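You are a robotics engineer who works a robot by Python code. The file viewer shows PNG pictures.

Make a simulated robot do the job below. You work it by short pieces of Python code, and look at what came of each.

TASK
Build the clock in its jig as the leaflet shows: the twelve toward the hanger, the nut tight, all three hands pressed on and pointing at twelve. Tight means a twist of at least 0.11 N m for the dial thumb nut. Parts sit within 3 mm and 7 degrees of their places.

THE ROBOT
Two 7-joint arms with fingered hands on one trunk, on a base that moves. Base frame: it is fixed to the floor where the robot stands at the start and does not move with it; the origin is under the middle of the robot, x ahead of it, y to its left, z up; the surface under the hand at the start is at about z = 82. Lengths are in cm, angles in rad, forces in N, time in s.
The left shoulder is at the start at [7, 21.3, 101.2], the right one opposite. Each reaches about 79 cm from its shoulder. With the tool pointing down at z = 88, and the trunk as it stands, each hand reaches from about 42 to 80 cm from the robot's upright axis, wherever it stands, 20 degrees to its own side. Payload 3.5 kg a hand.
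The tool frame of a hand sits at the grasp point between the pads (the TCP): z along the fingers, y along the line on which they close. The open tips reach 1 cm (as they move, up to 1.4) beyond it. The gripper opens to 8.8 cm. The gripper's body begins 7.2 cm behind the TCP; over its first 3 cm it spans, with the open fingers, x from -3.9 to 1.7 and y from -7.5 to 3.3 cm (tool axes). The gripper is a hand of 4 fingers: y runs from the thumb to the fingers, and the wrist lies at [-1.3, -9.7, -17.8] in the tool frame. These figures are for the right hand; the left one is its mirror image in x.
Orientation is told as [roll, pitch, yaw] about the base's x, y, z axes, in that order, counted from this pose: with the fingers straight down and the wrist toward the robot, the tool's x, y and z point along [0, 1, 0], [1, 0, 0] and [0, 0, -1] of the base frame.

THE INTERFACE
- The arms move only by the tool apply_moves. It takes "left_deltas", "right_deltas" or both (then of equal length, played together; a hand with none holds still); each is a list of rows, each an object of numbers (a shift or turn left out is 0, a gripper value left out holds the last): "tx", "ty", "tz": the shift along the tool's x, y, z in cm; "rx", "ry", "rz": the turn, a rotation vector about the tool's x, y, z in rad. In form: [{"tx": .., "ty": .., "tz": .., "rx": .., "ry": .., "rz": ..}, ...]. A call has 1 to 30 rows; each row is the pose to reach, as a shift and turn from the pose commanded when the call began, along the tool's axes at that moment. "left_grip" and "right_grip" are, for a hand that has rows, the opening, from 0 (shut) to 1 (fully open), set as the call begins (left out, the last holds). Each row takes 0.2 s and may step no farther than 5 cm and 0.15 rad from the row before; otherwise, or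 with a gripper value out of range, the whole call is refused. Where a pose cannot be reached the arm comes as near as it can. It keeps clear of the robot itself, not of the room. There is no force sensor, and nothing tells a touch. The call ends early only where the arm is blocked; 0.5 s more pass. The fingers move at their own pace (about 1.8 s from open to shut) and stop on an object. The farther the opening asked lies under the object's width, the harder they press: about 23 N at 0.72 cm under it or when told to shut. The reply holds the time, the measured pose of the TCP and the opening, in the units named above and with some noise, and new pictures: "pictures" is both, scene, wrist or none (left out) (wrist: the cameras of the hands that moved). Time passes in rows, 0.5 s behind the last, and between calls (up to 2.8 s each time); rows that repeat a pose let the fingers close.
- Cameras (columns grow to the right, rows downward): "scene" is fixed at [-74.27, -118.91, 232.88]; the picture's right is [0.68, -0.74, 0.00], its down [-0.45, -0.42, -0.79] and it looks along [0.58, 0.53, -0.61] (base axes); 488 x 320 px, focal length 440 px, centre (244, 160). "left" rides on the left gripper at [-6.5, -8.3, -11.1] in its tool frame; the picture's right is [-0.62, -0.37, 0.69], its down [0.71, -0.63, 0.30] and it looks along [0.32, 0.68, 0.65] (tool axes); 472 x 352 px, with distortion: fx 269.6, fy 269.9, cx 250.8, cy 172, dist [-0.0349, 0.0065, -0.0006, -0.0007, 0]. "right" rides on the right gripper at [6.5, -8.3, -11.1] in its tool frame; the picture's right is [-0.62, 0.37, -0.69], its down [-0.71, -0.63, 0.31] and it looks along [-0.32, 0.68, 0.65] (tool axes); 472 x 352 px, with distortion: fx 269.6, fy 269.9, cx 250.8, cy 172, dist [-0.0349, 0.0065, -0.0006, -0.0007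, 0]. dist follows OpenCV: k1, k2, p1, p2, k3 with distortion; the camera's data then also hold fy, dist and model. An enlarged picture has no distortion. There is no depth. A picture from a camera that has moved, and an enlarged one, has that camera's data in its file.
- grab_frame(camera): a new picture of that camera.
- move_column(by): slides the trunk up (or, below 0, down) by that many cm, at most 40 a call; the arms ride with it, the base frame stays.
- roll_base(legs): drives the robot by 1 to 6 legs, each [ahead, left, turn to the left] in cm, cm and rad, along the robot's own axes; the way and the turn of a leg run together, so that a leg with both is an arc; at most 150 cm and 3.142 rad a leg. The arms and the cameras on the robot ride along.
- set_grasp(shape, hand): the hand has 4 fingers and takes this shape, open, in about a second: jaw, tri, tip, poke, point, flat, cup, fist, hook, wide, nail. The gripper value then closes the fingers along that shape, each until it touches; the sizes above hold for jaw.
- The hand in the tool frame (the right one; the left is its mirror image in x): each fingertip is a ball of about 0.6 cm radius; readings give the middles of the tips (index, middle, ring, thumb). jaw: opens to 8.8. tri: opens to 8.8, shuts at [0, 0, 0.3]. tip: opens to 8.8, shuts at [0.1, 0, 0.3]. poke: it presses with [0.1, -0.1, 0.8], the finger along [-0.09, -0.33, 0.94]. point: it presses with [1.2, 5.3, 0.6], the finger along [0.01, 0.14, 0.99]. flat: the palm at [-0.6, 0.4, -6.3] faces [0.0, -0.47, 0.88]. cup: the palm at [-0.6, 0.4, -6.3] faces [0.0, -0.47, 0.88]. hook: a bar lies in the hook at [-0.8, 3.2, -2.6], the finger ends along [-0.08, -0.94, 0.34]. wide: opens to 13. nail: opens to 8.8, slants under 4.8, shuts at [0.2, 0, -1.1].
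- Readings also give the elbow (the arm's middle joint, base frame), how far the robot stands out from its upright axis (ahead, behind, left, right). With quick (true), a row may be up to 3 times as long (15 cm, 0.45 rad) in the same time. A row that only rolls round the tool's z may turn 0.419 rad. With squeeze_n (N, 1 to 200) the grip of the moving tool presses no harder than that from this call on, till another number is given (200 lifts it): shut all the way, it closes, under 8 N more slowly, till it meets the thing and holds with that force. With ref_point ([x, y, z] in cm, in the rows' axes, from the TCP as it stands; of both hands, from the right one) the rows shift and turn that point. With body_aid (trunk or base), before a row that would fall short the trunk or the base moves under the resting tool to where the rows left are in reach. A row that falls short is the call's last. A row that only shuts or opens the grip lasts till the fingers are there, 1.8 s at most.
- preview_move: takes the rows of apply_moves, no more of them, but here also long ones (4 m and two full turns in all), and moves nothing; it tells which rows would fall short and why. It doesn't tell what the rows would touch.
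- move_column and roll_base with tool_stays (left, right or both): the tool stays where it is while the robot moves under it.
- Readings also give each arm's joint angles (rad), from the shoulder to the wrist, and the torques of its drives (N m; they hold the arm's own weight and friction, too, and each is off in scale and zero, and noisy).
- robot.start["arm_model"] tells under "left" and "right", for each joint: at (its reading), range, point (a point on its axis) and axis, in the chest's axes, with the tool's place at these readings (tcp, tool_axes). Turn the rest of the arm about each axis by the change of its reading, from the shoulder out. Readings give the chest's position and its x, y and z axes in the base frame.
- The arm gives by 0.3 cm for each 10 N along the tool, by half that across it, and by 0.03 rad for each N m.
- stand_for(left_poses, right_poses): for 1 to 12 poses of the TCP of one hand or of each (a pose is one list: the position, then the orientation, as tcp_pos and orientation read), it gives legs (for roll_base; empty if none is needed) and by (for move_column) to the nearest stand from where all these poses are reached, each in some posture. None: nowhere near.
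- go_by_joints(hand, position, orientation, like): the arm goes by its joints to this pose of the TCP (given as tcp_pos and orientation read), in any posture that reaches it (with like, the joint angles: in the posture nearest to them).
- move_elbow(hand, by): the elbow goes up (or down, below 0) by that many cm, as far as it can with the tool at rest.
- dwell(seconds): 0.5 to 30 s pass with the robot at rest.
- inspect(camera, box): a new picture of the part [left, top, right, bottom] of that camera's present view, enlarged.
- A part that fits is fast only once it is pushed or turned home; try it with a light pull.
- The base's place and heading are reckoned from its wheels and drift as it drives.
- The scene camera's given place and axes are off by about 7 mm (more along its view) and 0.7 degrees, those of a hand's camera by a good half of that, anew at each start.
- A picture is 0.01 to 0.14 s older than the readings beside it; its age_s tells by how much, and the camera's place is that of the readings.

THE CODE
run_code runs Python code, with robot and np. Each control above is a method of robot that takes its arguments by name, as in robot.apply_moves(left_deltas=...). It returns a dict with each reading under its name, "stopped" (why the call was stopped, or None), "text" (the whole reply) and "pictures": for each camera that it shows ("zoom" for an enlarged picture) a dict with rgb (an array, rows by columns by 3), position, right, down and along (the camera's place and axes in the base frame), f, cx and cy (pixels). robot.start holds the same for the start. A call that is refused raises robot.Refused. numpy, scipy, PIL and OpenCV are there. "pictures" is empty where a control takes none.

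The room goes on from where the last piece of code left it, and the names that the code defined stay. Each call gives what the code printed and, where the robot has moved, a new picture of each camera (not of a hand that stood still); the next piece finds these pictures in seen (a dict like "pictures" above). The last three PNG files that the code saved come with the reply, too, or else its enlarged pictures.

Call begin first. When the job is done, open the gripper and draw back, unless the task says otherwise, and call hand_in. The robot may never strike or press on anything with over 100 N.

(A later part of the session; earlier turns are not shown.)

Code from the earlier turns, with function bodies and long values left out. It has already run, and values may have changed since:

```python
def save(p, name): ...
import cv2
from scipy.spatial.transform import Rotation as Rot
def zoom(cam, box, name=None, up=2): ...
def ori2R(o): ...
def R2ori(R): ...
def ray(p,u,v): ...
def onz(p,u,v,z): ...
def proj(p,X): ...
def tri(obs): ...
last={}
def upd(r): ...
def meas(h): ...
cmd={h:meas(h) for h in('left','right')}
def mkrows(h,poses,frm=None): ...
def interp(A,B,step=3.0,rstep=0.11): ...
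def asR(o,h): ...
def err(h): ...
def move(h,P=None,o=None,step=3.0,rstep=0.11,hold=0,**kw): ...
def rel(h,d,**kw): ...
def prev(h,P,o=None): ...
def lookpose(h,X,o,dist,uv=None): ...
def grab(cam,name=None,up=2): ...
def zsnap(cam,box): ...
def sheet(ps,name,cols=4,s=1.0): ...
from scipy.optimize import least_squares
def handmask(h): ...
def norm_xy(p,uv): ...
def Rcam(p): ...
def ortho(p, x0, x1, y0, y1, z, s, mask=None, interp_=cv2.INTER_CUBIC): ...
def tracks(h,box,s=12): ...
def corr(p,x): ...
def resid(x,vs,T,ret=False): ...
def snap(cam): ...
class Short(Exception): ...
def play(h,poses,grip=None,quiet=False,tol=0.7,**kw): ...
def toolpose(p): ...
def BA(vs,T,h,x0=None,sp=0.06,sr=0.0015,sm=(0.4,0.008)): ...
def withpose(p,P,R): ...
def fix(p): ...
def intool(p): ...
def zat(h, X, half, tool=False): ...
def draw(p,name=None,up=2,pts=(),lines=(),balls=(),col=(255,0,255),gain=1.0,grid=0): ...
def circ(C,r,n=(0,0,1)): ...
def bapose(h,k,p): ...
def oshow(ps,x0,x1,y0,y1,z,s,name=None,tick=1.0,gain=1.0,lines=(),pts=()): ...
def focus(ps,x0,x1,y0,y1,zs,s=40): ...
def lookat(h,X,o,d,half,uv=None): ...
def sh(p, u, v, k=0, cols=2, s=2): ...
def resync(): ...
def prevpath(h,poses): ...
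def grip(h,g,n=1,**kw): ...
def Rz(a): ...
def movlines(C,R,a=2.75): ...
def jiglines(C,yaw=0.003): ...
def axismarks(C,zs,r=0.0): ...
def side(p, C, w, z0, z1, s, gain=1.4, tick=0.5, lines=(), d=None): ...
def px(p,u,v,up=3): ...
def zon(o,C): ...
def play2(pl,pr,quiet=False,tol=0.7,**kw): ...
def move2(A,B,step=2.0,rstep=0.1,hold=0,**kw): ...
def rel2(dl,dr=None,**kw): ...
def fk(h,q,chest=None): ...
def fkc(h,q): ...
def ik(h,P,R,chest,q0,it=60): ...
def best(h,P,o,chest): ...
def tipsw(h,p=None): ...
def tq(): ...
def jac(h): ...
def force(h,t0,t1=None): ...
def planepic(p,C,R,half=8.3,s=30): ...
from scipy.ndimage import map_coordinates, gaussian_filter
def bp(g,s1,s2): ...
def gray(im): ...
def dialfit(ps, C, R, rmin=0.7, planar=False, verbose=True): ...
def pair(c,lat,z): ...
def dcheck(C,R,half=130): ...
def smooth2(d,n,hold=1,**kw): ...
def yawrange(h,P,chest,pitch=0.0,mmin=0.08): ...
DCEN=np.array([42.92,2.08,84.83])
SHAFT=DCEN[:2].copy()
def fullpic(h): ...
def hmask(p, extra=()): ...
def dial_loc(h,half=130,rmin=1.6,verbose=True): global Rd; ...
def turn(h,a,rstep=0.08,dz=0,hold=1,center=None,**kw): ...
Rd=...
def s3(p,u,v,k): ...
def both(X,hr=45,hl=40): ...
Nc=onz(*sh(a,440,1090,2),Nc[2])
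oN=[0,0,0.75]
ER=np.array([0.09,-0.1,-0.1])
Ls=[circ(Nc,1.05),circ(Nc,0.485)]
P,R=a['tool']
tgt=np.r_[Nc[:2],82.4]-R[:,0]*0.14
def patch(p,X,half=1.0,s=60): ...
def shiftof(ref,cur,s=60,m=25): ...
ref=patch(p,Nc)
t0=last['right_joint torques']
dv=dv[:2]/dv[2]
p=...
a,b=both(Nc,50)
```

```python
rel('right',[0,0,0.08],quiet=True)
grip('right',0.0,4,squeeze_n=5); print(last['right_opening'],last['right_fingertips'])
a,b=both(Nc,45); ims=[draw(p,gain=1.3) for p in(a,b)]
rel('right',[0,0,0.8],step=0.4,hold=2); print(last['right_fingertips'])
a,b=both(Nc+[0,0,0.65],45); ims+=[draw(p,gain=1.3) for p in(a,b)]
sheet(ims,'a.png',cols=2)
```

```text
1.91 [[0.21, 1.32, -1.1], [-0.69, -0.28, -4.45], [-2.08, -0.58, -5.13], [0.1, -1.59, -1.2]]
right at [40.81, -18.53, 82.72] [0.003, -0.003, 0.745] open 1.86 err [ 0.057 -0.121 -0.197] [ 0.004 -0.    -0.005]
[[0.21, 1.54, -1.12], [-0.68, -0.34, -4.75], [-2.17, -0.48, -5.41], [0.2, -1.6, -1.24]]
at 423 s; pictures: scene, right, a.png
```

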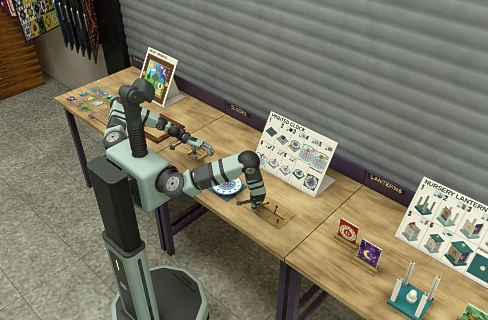

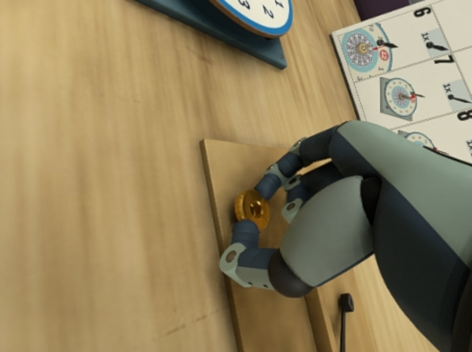

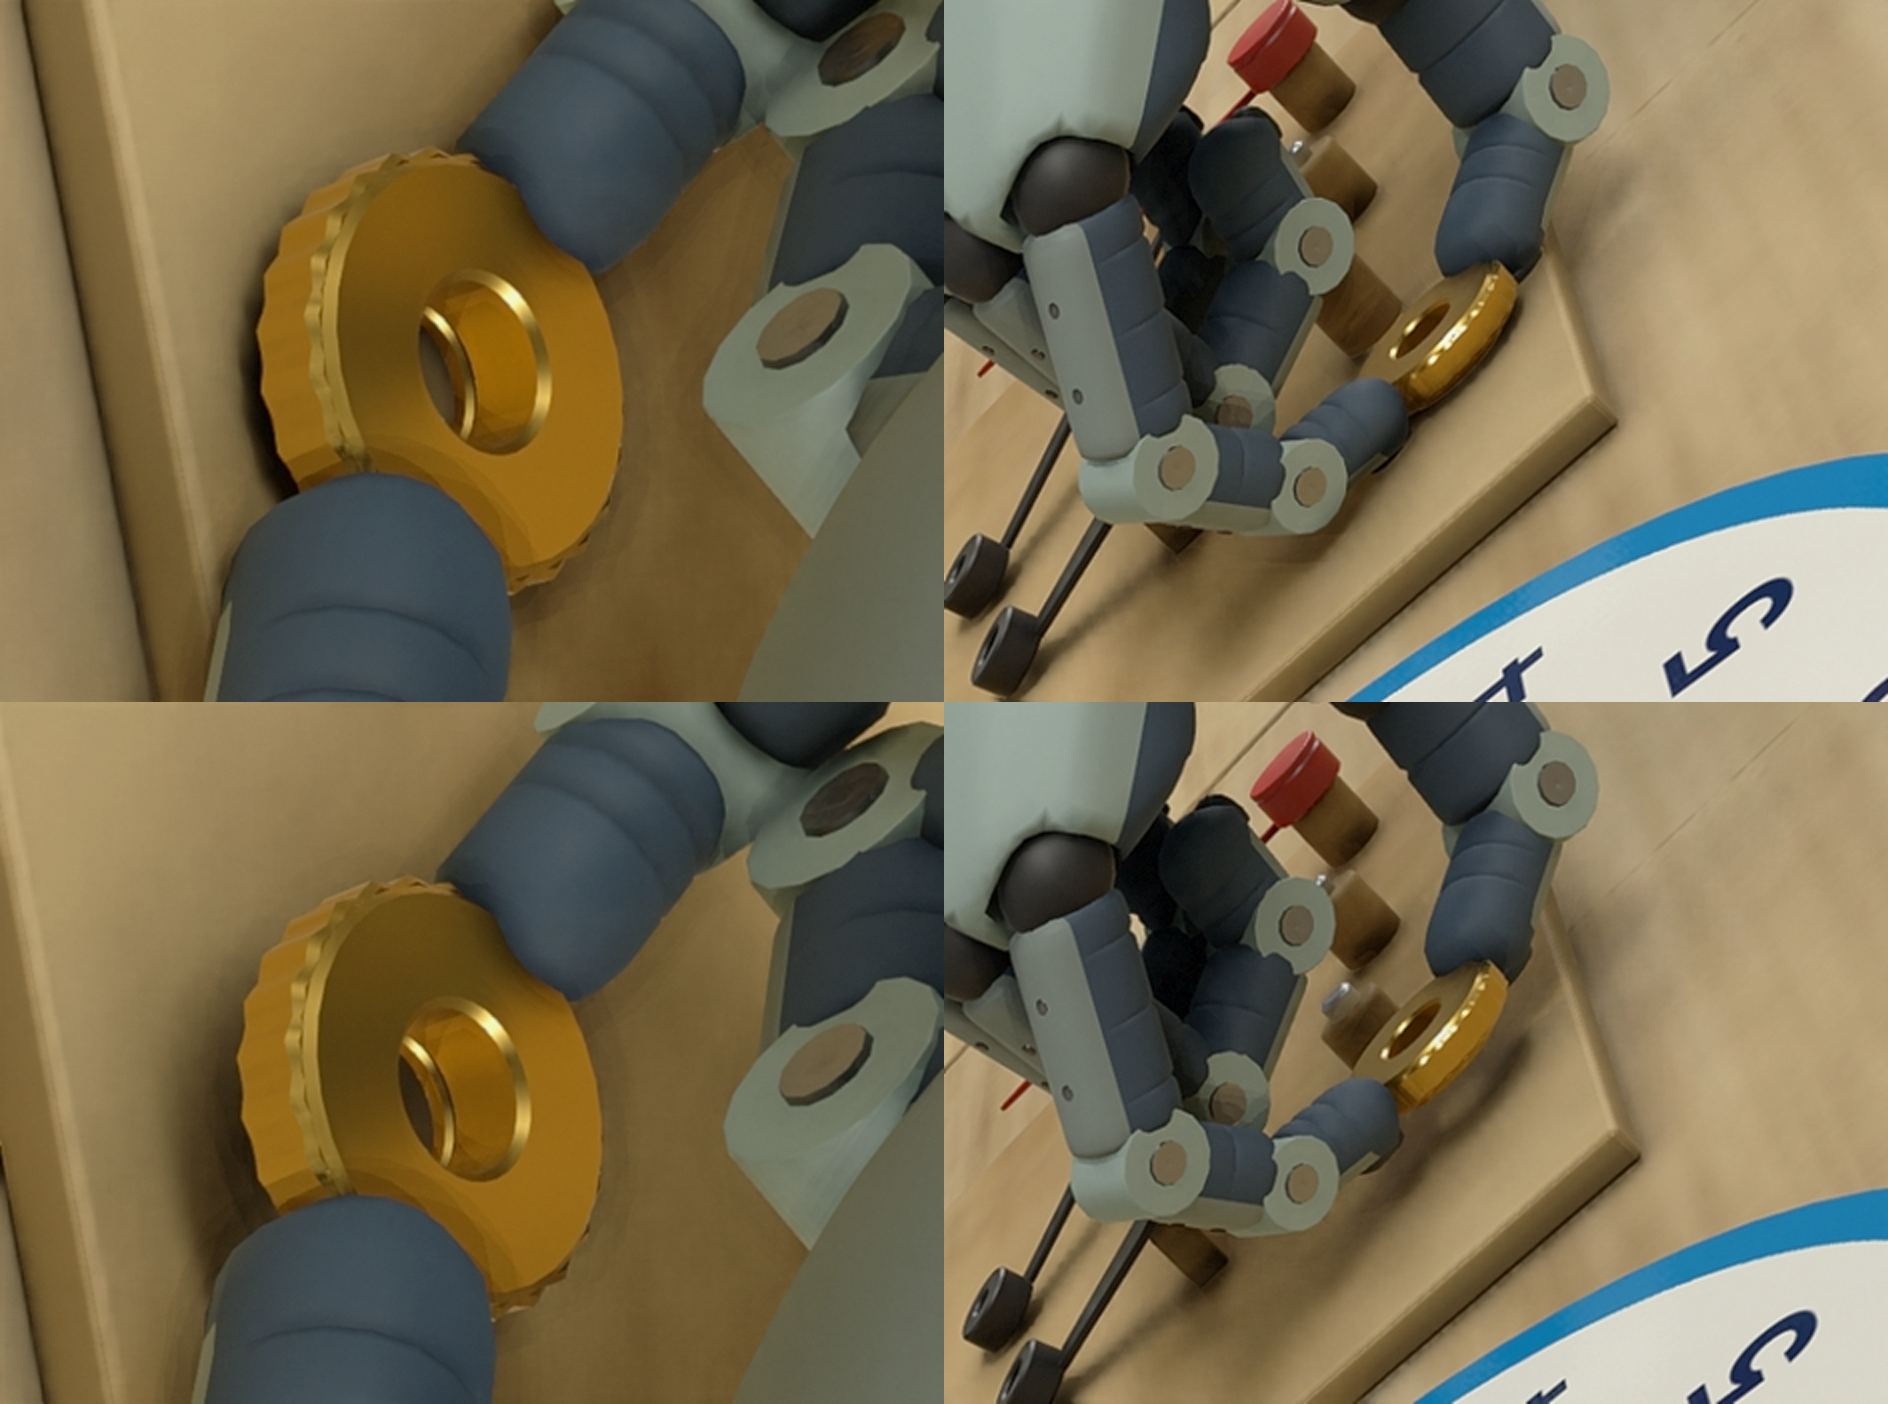

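```python
def inhand(h,X=(0,0,-1),half=45): return intool(zat(h,np.array(X,float),half,tool=True))
def imshift(p,q,box=(150,100,320,260)):
    t=gray(p['rgb'])[box[1]:box[3],box[0]:box[2]]; c=cv2.matchTemplate(gray(q['rgb']),t,cv2.TM_CCOEFF_NORMED); _,mx,_,(u,v)=cv2.minMaxLoc(c); return u-box[0],v-box[1],round(mx,2)
n0=inhand('right'); upd(robot.dwell(seconds=3)); n1=inhand('right'); s_=imshift(n0,n1); print(s_,last['right_fingertips'])
if abs(s_[0])+abs(s_[1])<5:
    move('right',np.r_[Nc[:2],89.3]-ER,step=1,quiet=True)
    print(imshift(n0,inhand('right')))
    R=ori2R([0,0,0.4])
    move('right',np.r_[SHAFT,89.3]-ER-R[:,0]*0.17,R,step=1.5,quiet=True)
    rel('right',[0,0,-1.3],step=0.4,hold=2)
    print(imshift(n0,inhand('right')))
a,b=both(np.r_[SHAFT,88.3],45); sheet([draw(p,gain=1.3) for p in(a,b)],'a.png',cols=2)
```

```text
(0, 0, 1.0) [[0.21, 1.54, -1.12], [-0.68, -0.34, -4.75], [-2.17, -0.48, -5.41], [0.2, -1.6, -1.24]]
(64, -69, 0.36)
right at [42.91, 1.9, 88.07] [0.002, 0.001, 0.399] open 1.8 err [ 0.014 -0.123 -0.03 ] [ 0.001  0.002 -0.001]
(57, -8, 0.39)
at 433 s; pictures: scene, right, a.png
```

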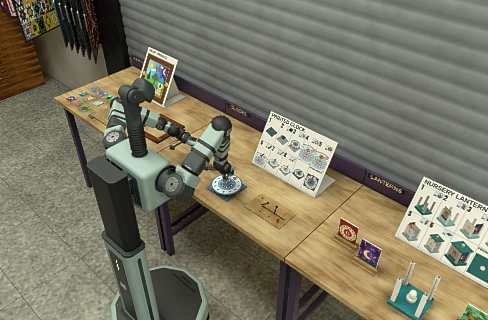

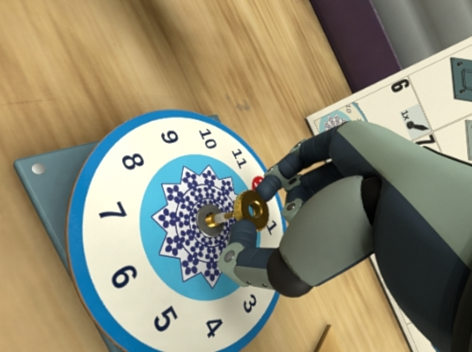

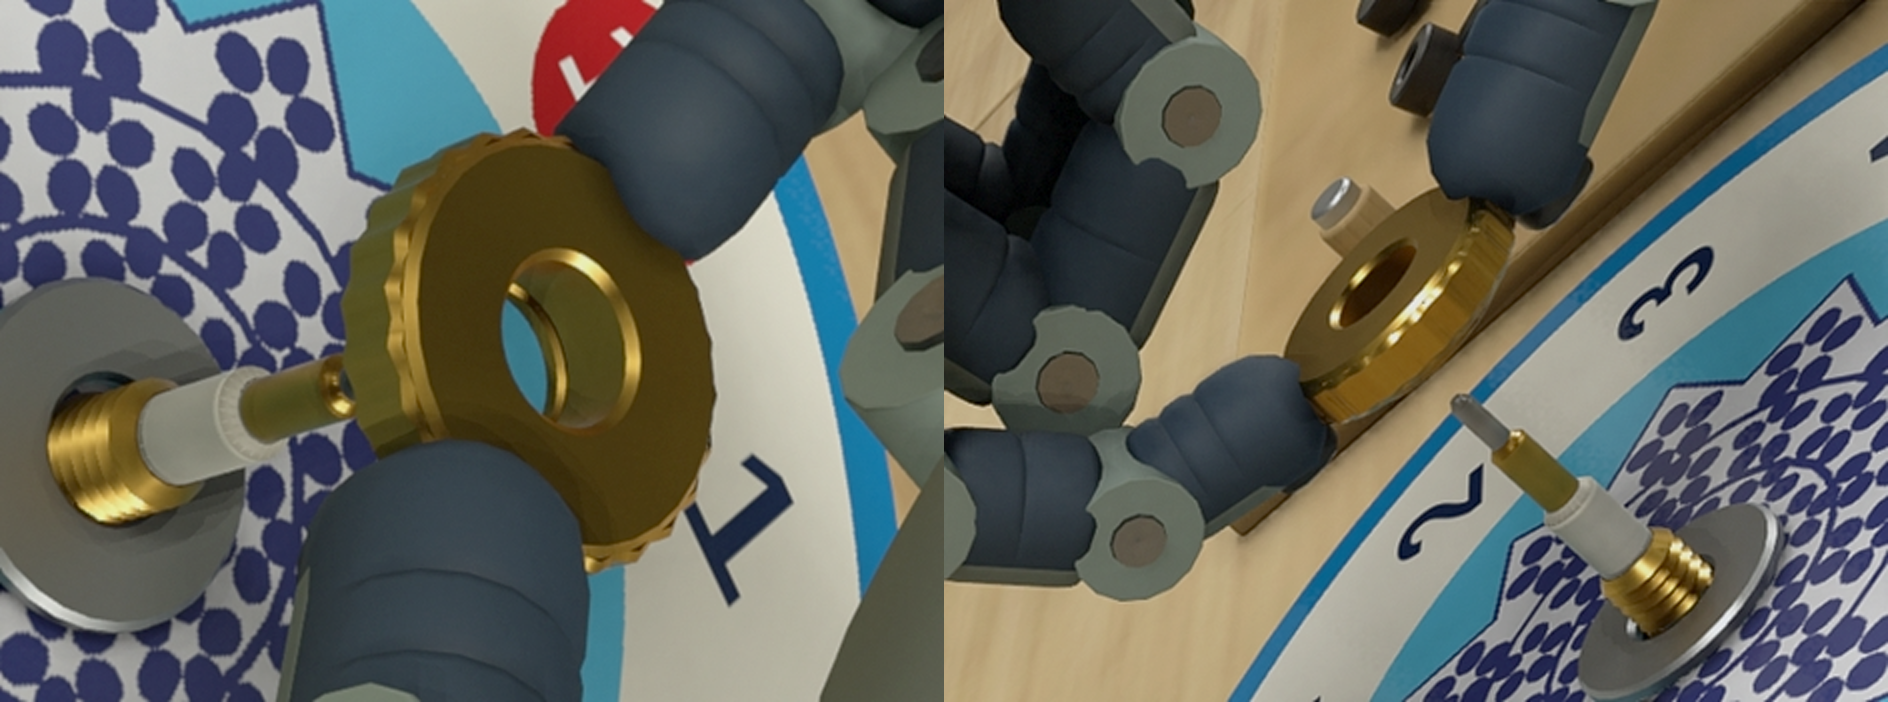

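```python
hc,e1=tri([sh(a,571,340,0),sh(b,1374,286,1)]); gt,e2=tri([sh(a,352,385,0),sh(b,1505,445,1)]); print(hc,gt,e1,e2,gt-hc)
def edgefit(ps,C,R,circles,ws=(6,4,2.5,2),free=(0,1,2,3,4),minq=4,verbose=True):
    # circles: list of (z offset, radius); fit centre and tilt to the strongest nearby edges
    C=np.array(C,float); R=np.array(R,float); t=np.linspace(0,2*np.pi,72,endpoint=False)
    Gs=[gaussian_filter(np.asarray(p['rgb']).astype(float),(0.8,0.8,0)) for p in ps]
    for w in ws:
        obs=[]
        for p,G in zip(ps,Gs):
            for z,r_ in circles:
                L=np.stack([r_*np.cos(t),r_*np.sin(t),z+0*t],1); uv=proj(p,C+L@R.T); tg=np.roll(uv,-1,0)-np.roll(uv,1,0); n=np.stack([tg[:,1],-tg[:,0]],1); n/=np.linalg.norm(n,axis=1)[:,None]
                s=np.arange(-w-0.5,w+0.51,0.25); pts=uv[:,None]+n[:,None]*s[None,:,None]
                v=np.stack([map_coordinates(G[...,c],[pts[...,1],pts[...,0]],order=1,mode='nearest') for c in range(3)],-1)
                g=np.linalg.norm(v[:,4:]-v[:,:-4],axis=2); k=g.argmax(1); q=g.max(1); ok=(q>minq)&(k>0)&(k<g.shape[1]-1)
                obs.append((p,L[ok],uv[ok]+n[ok]*s[2:-2][k[ok]][:,None],n[ok]))
        def f(y):
            x=np.zeros(6); x[list(free)]=y; R2=R@Rot.from_rotvec(x[3:]).as_matrix()
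            return np.concatenate([((proj(p,C+x[:3]+L@R2.T)-e)*n).sum(1) for p,L,e,n in obs if len(L)])
        s_=least_squares(f,np.zeros(len(free)),loss='cauchy',f_scale=0.6); x=np.zeros(6); x[list(free)]=s_.x
        C=C+x[:3]; R=R@Rot.from_rotvec(x[3:]).as_matrix()
    if verbose: print('fit',C,'normal',R[:,2],'tilt deg',round(np.degrees(np.arccos(R[2,2])),2),'inliers',round((np.abs(s_.fun)<0.7).mean(),2),len(s_.fun))
    return C,R
NUTC=[(0,0.485),(0,1.05)]
Cn,Rn=edgefit([a,b],hc,np.eye(3),NUTC)
for p in(a,b): edgefit([p],Cn,Rn,NUTC,ws=(3,2))
sheet([draw(p,gain=1.3,lines=[circ(Cn,r_,Rn[:,2]) for z,r_ in NUTC]+[np.array([Cn,Cn-3*Rn[:,2]])]) for p in(a,b)],'a.png',cols=2)
```

```text
[42.734  2.094 89.148] [42.968  2.149 87.219] [0.014, 0.014] [0.024, 0.024] [ 0.233  0.055 -1.929]
fit [42.737  2.092 89.168] normal [-0.019  0.019  1.   ] tilt deg 1.57 inliers 0.76 237
fit [42.744  2.091 89.164] normal [-0.021  0.017  1.   ] tilt deg 1.55 inliers 0.86 116
fit [42.68   2.181 89.197] normal [-0.016  0.021  1.   ] tilt deg 1.49 inliers 0.95 118
at 433 s; pictures: a.png
```

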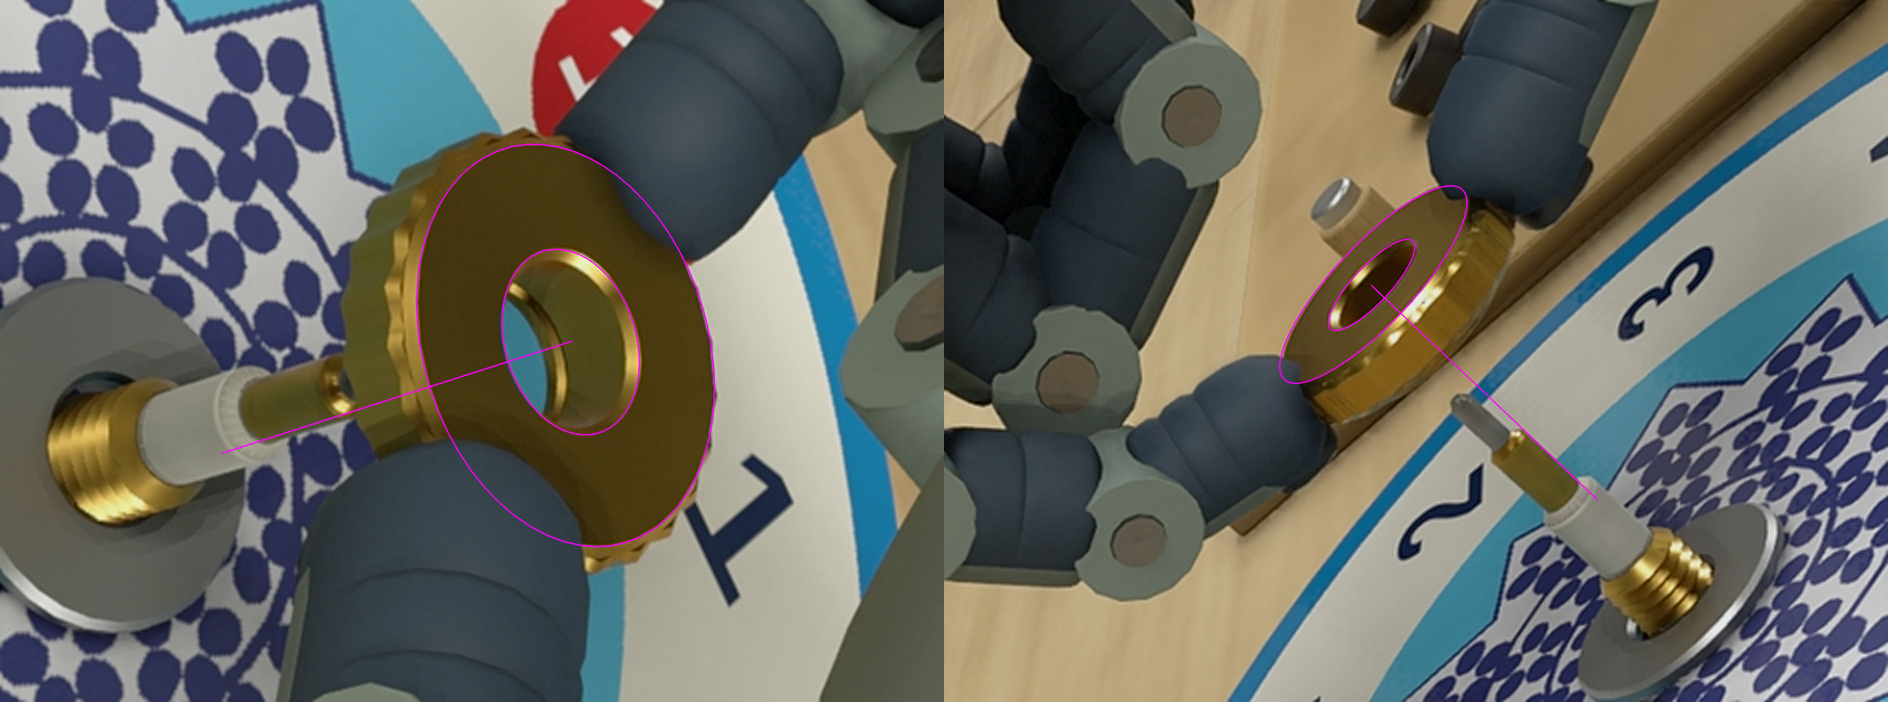

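```python
def adjust(h,dP=(0,0,0),rv=(0,0,0),about=None,**kw):
    # turn by rv (base frame) about a point given relative to the TCP, then shift
    P,R=cmd[h]; dR=Rot.from_rotvec(np.array(rv,float)).as_matrix(); c=np.zeros(3) if about is None else np.array(about,float)
    return move(h,P+c-dR@c+np.array(dP,float),dR@R,**kw)
def level(n): n=np.array(n,float); v=np.cross(n,[0,0,1.]); return v/max(np.linalg.norm(v),1e-9)*np.arccos(np.clip(n[2],-1,1))
adjust('right',np.r_[(gt-Cn)[:2],0],level(Rn[:,2]),Cn-a['tool'][0],quiet=True)
rel('right',[0,0,86.75-Cn[2]],step=0.3,hold=2)
a,b=both(np.r_[SHAFT,86.9],45)
Cn,Rn=edgefit([a,b],np.r_[SHAFT,86.75],np.eye(3),NUTC,ws=(12,8,6,4,2.5,2))
sheet([draw(p,gain=1.3,lines=[circ(Cn,r_,Rn[:,2]) for z,r_ in NUTC]+[np.array([Cn,Cn+1.5*Rn[:,2]])]) for p in(a,b)],'a.png',cols=2)
```

```text
right at [43.11, 1.96, 85.47] [0.024, 0.012, 0.399] open 1.79 err [ 0.005 -0.143 -0.205] [-0.002  0.001 -0.001]
fit [42.974  2.025 86.699] normal [-0.013  0.009  1.   ] tilt deg 0.93 inliers 0.75 157
at 436 s; pictures: scene, right, a.png
```

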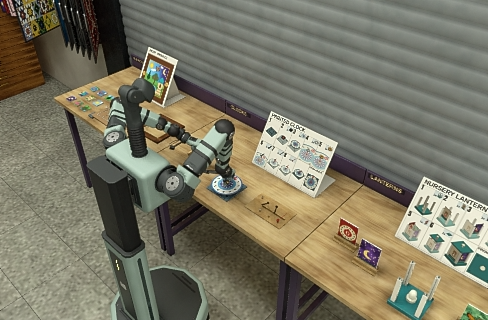

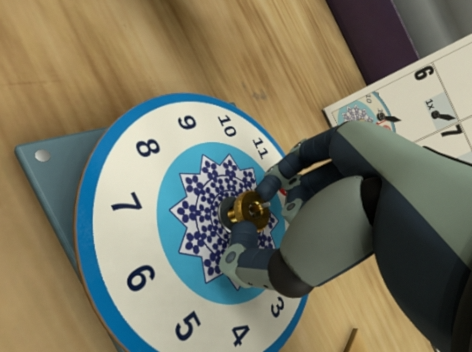

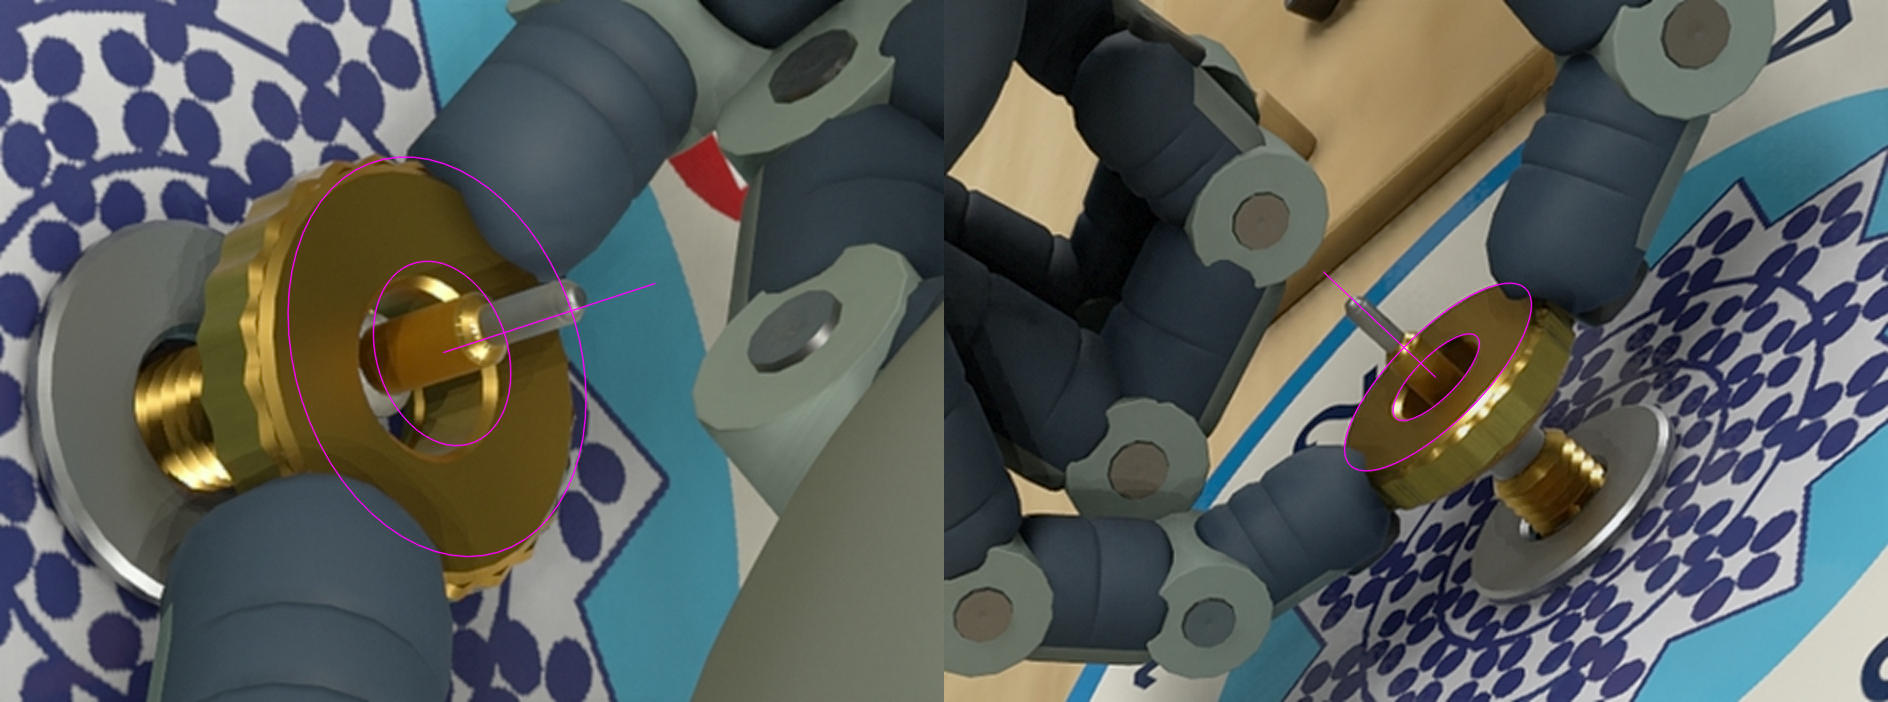

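```python
hc,e1=tri([sh(a,428,369,0),sh(b,1436,378,1)]); pt,e2=tri([sh(a,571,302,0),sh(b,1356,305,1)]); print(hc,pt,e1,e2,pt-hc)
rel('right',np.r_[(pt-hc)[:2],0],hold=1,quiet=True)
NT=a['tool'][1].T@(hc-a['tool'][0]); print(NT)
t0=last['right_joint torques']
ims=[]
for dz in (-0.35,-0.2):
    rel('right',[0,0,dz],step=0.1,hold=2); print(force('right',t0),last['right_fingertips'])
    a,b=both(np.r_[SHAFT,86.5],45); ims+=[side(p,pt,1.8,84.6,88.1,200,tick=0.25) for p in(a,b)]
sheet(ims,'a.png',cols=2)
```

```text
[42.965  1.97  86.625] [42.935  2.083 87.733] [0.049, 0.049] [0.039, 0.039] [-0.03   0.112  1.108]
[ 0.12  -0.074 -1.086]
right at [43.12, 2.14, 85.3] [0.024, 0.012, 0.399] open 1.79 err [ 0.045 -0.075 -0.025] [-0.002  0.001 -0.001]
[-0.97  -0.56   1.617] [[0.23, 1.39, -1.11], [-0.68, -0.34, -4.75], [-2.12, -0.47, -5.44], [0.2, -1.76, -1.15]]
right at [43.15, 2.02, 84.9] [0.024, 0.012, 0.399] open 1.77 err [ 0.075 -0.195 -0.225] [-0.002  0.001 -0.001]
[ 0.279 -0.602  1.508] [[0.28, 1.42, -1.11], [-0.68, -0.34, -4.75], [-2.12, -0.47, -5.44], [0.23, -1.54, -1.25]]
at 439 s; pictures: scene, right, a.png
```

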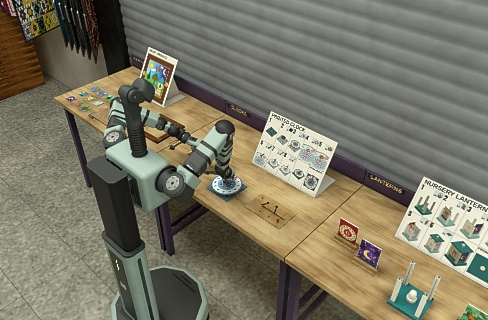

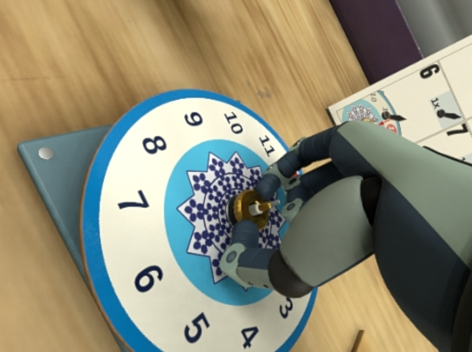

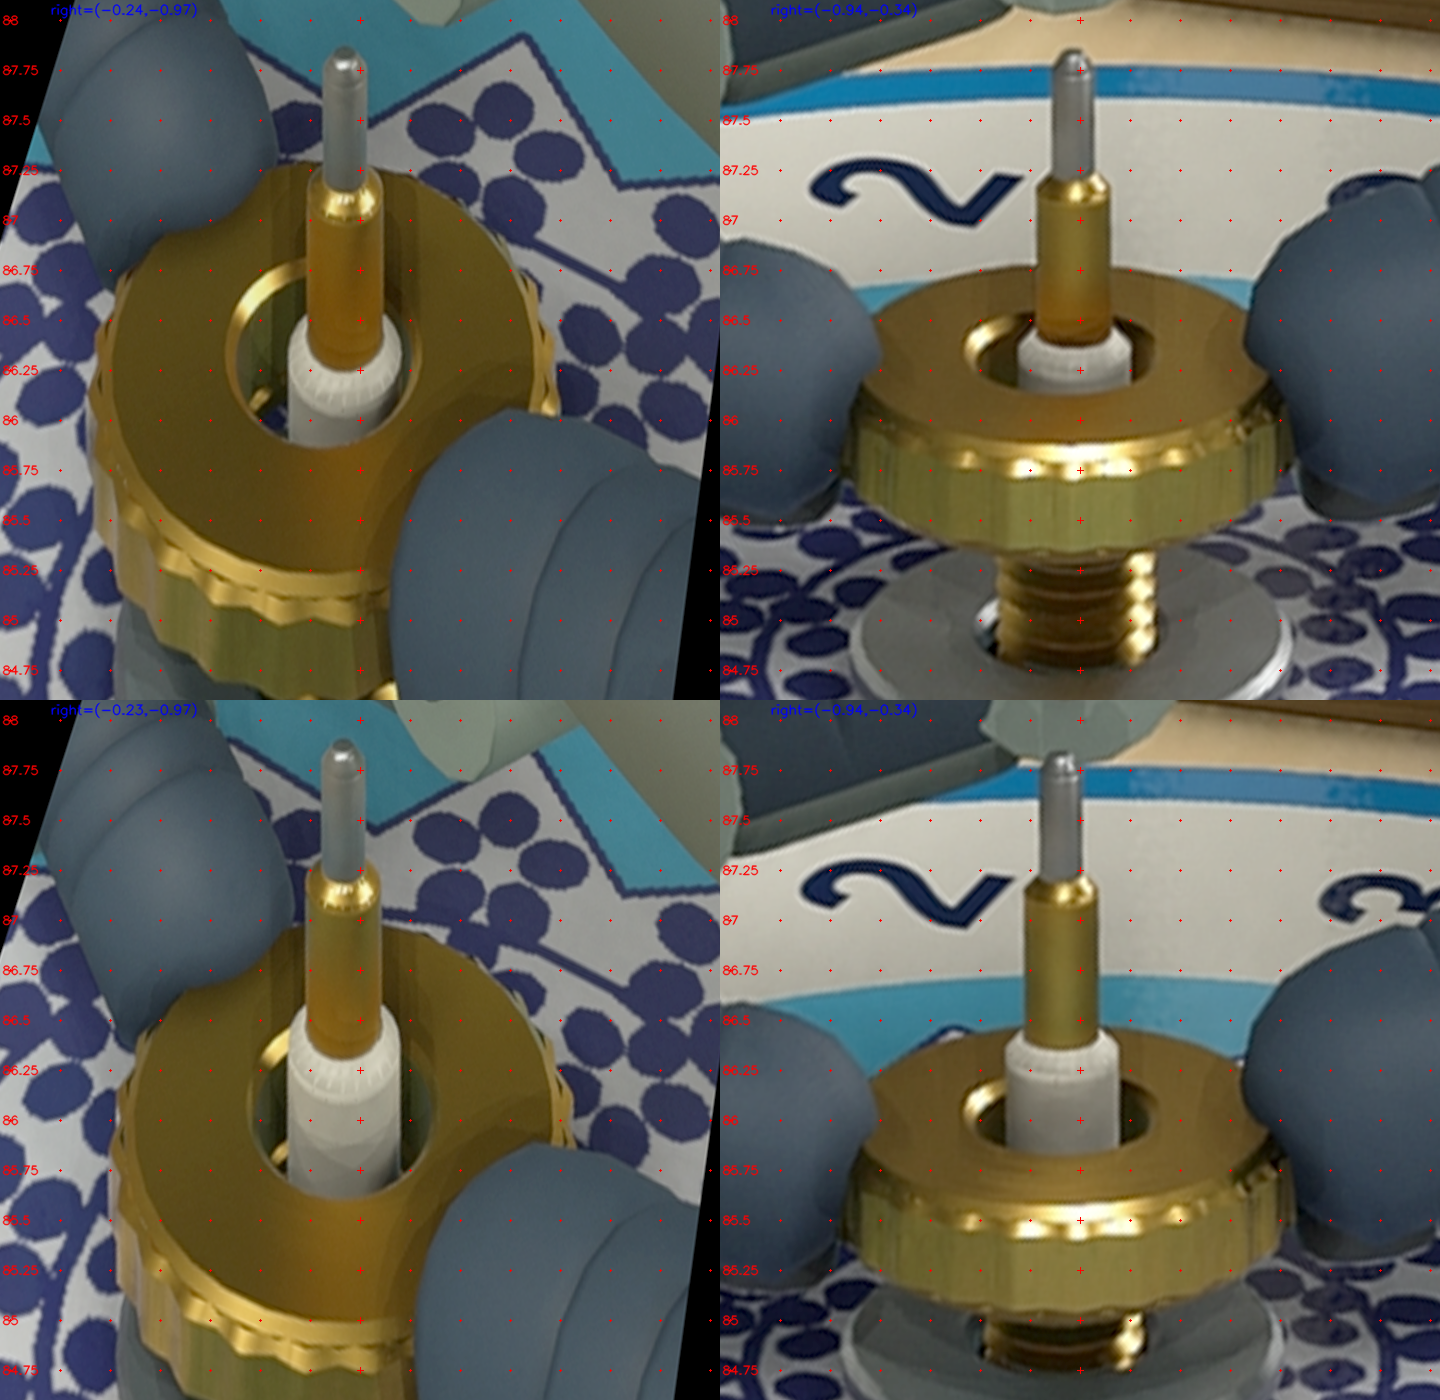

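```python
cen=cmd['right'][0]+cmd['right'][1]@NT
turn('right',-0.8,0.08,dz=-0.04,center=cen); print(force('right',t0),last['right_fingertips'],last['right_joint torques'])
a,b=both(np.r_[SHAFT,86.5],45); ims=[side(p,pt,1.8,84.6,88.1,200,tick=0.25) for p in(a,b)]
grip('right',0.4,3)
rel('right',[0,0,4],step=0.5,hold=1)
a,b=both(np.r_[SHAFT,86.5],45); ims+=[side(p,pt,1.8,84.6,88.1,200,tick=0.25) for p in(a,b)]
sheet(ims,'a.png',cols=2)
```

```text
right at [43.13, 2.08, 85.02] [0.026, 0.007, -0.401] open 1.77 err [ 0.127 -0.086 -0.065] [-0.001 -0.003 -0.001]
[ 1.122 -1.75   2.364] [[0.28, 1.42, -1.11], [-0.68, -0.34, -4.75], [-2.12, -0.47, -5.44], [0.12, -1.64, -1.23]] [9.44, 2.81, 1.69, -2.86, 0.5, 0.68, 0.04]
right at [43.16, 2.04, 88.95] [0.024, 0.009, -0.399] open 3.44 err [ 0.157 -0.126 -0.135] [-0.002 -0.001  0.001]
at 445 s; pictures: scene, right, a.png
```

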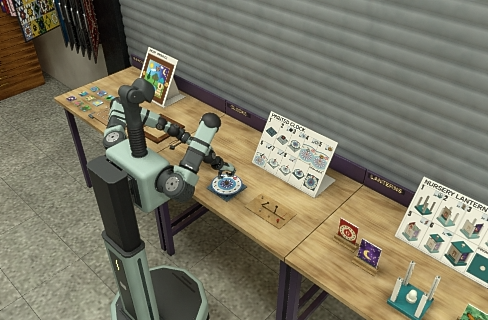

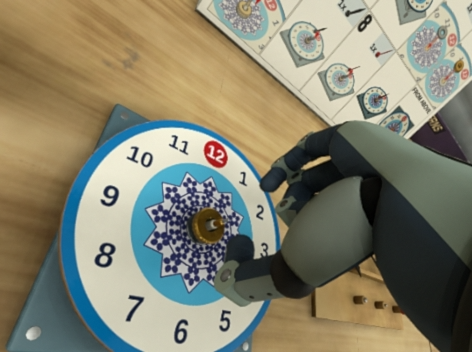

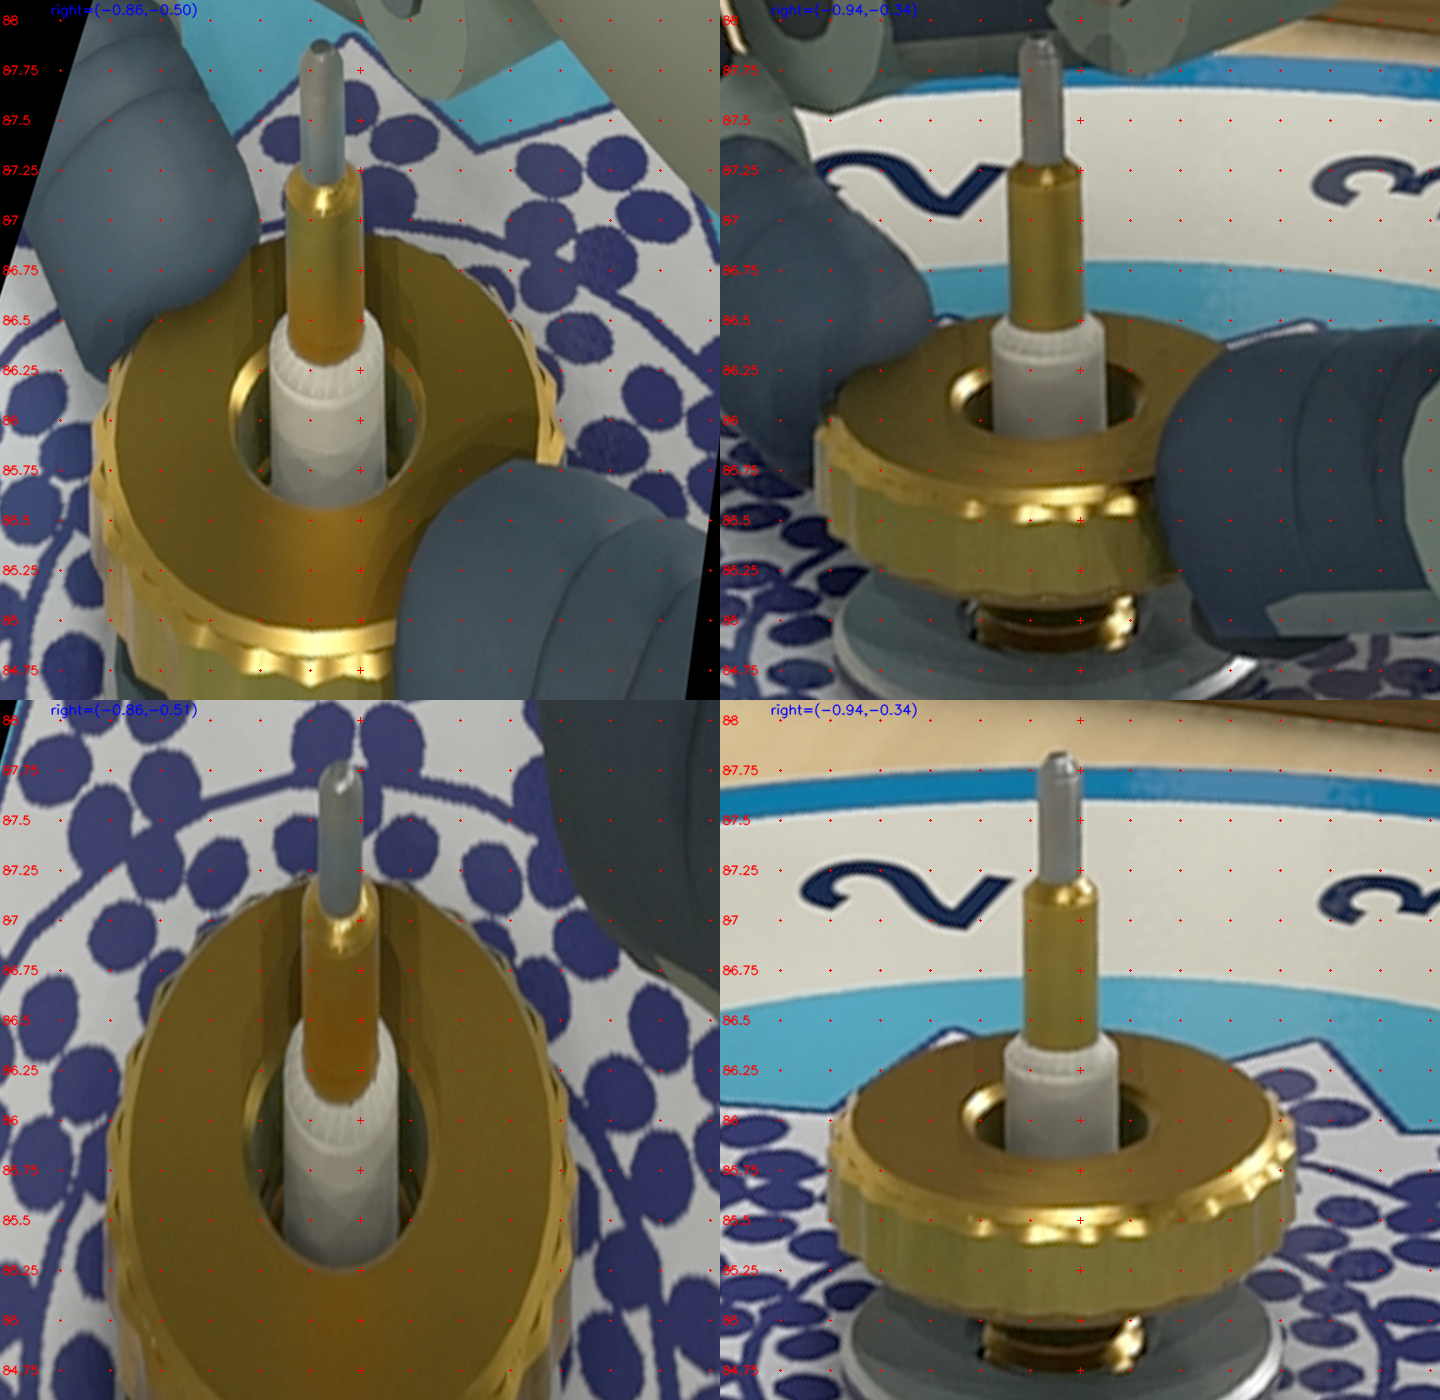

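```python
rel('right',[0,0,2],quiet=True)
upd(robot.set_grasp(shape='tri',hand='right'))
ER=np.array([0.1,-0.15,-0.08])
move('right',np.r_[SHAFT,90]-ER,[0,0,2.3],grip=0.42,rstep=0.14,quiet=True)
move('right',np.r_[SHAFT,86.1]-ER,step=0.6,hold=2)
MAP=[]
P,yaw,p=dial_loc('right',rmin=2.2); MAP.append((2.3,*(P-cmd['right'][0])))
for k in range(5):
    turn('right',-0.52,0.12,quiet=True,hold=1); P,yaw,p=dial_loc('right',rmin=2.2); MAP.append((2.3-0.52*(k+1),*(P-cmd['right'][0])))
MAP=np.array(MAP); print(MAP)
a,b=both(np.r_[SHAFT,86.0],55); sheet([draw(p,gain=1.3) for p in(a,b)],'a.png',cols=2)
```

```text
right at [42.95, 2.06, 86.0] [-0.003, -0.001, 2.299] open 3.7 err [ 0.13 -0.17 -0.18] [ 0.003 -0.002 -0.001]
dial [43.06   2.156 84.737] rpy deg [-0.1  -0.05 -0.41] corr [np.float64(0.726)]
   right true [42.785  2.015 86.089] true-cmd [-0.035 -0.215 -0.091]
dial [43.097  2.171 84.884] rpy deg [-0.15  0.08 -0.37] corr [np.float64(0.954)]
   right true [42.767  2.047 86.128] true-cmd [-0.053 -0.183 -0.052]
dial [43.014  2.077 84.828] rpy deg [-0.11  0.23 -0.3 ] corr [np.float64(0.948)]
   right true [42.852  2.085 86.074] true-cmd [ 0.032 -0.145 -0.106]
dial [42.999  2.089 84.78 ] rpy deg [-0.07  0.31 -0.31] corr [np.float64(0.959)]
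   right true [42.904  2.054 86.074] true-cmd [ 0.084 -0.176 -0.106]
dial [43.005  2.107 84.76 ] rpy deg [ 0.06  0.24 -0.34] corr [np.float64(0.948)]
   right true [42.893  2.118 86.152] true-cmd [ 0.073 -0.112 -0.028]
dial [42.863  2.125 84.828] rpy deg [ 0.2   0.15 -0.38] corr [np.float64(0.942)]
   right true [42.934  1.968 86.114] true-cmd [ 0.114 -0.262 -0.066]
[[ 2.3   -0.035 -0.215 -0.091]
 [ 1.78  -0.053 -0.183 -0.052]
 [ 1.26   0.032 -0.145 -0.106]
 [ 0.74   0.084 -0.176 -0.106]
 [ 0.22   0.073 -0.112 -0.028]
 [-0.3    0.114 -0.262 -0.066]]
at 461 s; pictures: scene, right, a.png
```

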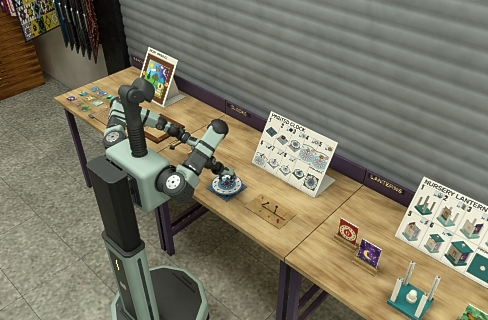

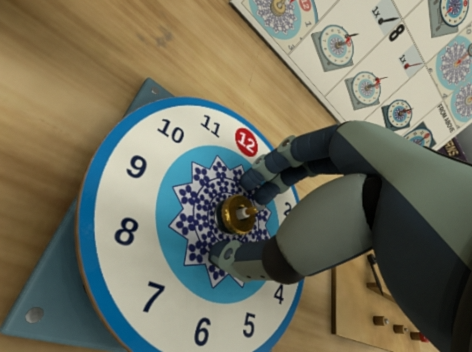

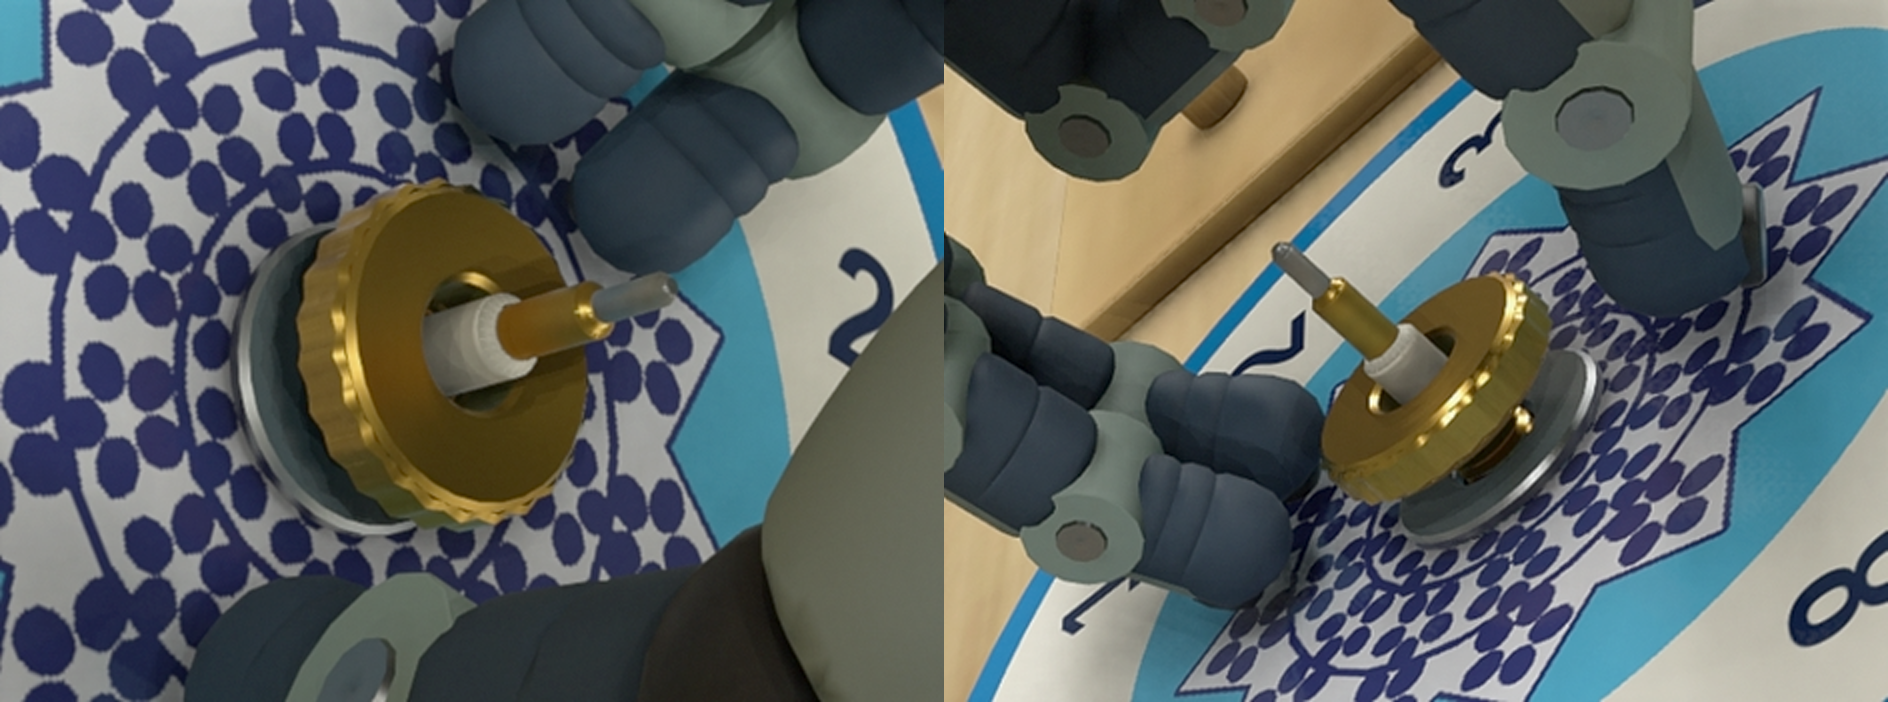

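```python
EFIT=[np.polyfit(MAP[:,0],MAP[:,i],1) for i in(1,2,3)]; EFIT[1]=np.array([0,-0.17]); EFIT[2]=np.array([0,-0.08])
def nutpose(y,z,off=0.07):
    R=ori2R([0,0,y]); e=np.array([np.polyval(c,y) for c in EFIT]); return np.r_[SHAFT,z]+R[:,1]*off-e,R
def nutarc(y0,y1,z0,z1=None,rstep=0.1,hold=1,off=0.07,**kw):
    z1=z0 if z1 is None else z1; n=max(1,int(np.ceil(abs(y1-y0)/rstep)))
    return play('right',[nutpose(y0+(y1-y0)*k/n,z0+(z1-z0)*k/n,off) for k in list(range(1,n+1))+[n]*hold],quiet=True,**kw)
def shifted(p,d): q=dict(p); q['position']=p['position']+d; q['tool']=(p['tool'][0]+d,p['tool'][1]); return q
def nutz(z0,show=False):
    global Rd
    p=zat('right',DCEN,130); p['mask']=hmask(p); C,R=dialfit(p,DCEN,Rd,rmin=2.2,verbose=False); yaw=np.arctan2(R[1,0],R[0,0]); Rd=Rz(yaw)
    q=shifted(zat('right',np.r_[SHAFT,z0],45),DCEN-C)
    best_=None
    Cn,_=edgefit([q],np.r_[SHAFT,z0],np.eye(3),NUTC,ws=(5,4,2.5,2),free=(0,1,2),verbose=False)
    print('  nut',Cn,'dial yaw',round(np.degrees(yaw),2),'tool',(p['tool'][0]+DCEN-C).round(2))
    if show: return Cn,draw(q,gain=1.3,lines=[circ(Cn,r_) for z,r_ in NUTC])
    return Cn
Cn=nutz(86.0); NZ=Cn[2]
def stroke(z,sq=6,y0=2.3,y1=-0.3,seg=4,pitch=0.125):
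    ycur=R2ori(cmd['right'][1])[2]
    nutarc(ycur,y0,z+0.1,rstep=0.14); nutarc(y0,y0,z,hold=1)
    grip('right',0.0,3,squeeze_n=sq); print('  open',last['right_opening'],last['right_fingertips'])
    ys=np.linspace(y0,y1,seg+1); zs=z-0.03+(ys-y0)*pitch/2/np.pi
    for k in range(seg):
        nutarc(ys[k],ys[k+1],zs[k],zs[k+1],rstep=0.1)
        print('   y',round(ys[k+1],2),'read',last['right_orientation'][2],'tq',last['right_joint torques'],'tips',[last['right_fingertips'][i] for i in(0,1,3)])
stroke(85.98)
a,b=both(np.r_[SHAFT,86.0],50); ims=[draw(p,gain=1.3) for p in(a,b)]
grip('right',0.42,3)
Cn,im=nutz(NZ-0.05,True); ims+=[im,side(zat('left',np.r_[SHAFT,86.3],45),pt,2.3,84.6,88.1,200,tick=0.25)]
sheet(ims,'a.png',cols=2)
```

```text
nut [42.953  2.106 86.051] dial yaw -0.38 tool [42.93  1.97 86.11]
  open 1.56 [[0.82, 1.35, 0.35], [-0.76, 1.45, 0.3], [-2.05, -0.58, -5.22], [0.03, -1.67, 0.16]]
   y 1.65 read 1.649 tq [10.95, 0.3, 3.26, -2.7, -0.47, 0.29, 0.03] tips [[0.82, 1.35, 0.35], [-0.78, 1.35, 0.31], [0.03, -1.67, 0.16]]
   y 1.0 read 0.995 tq [9.52, -0.82, 3.87, -1.61, -0.58, 0.31, 0.07] tips [[0.8, 1.34, 0.29], [-0.78, 1.35, 0.31], [0.13, -1.6, 0.34]]
   y 0.35 read 0.35 tq [9.88, 0.45, 3.58, -1.8, -0.14, 0.69, 0.04] tips [[0.8, 1.34, 0.29], [-0.64, 1.38, 0.44], [0.02, -1.66, 0.29]]
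   y -0.3 read -0.301 tq [8.58, 2.1, 2.25, -1.04, 0.79, -0.06, 0.0] tips [[0.8, 1.34, 0.29], [-0.62, 1.24, 0.29], [0.09, -1.64, 0.28]]
  nut [42.948  2.108 86.011] dial yaw -0.23 tool [43.    2.06 85.9 ]
at 476 s; pictures: scene, a.png
```

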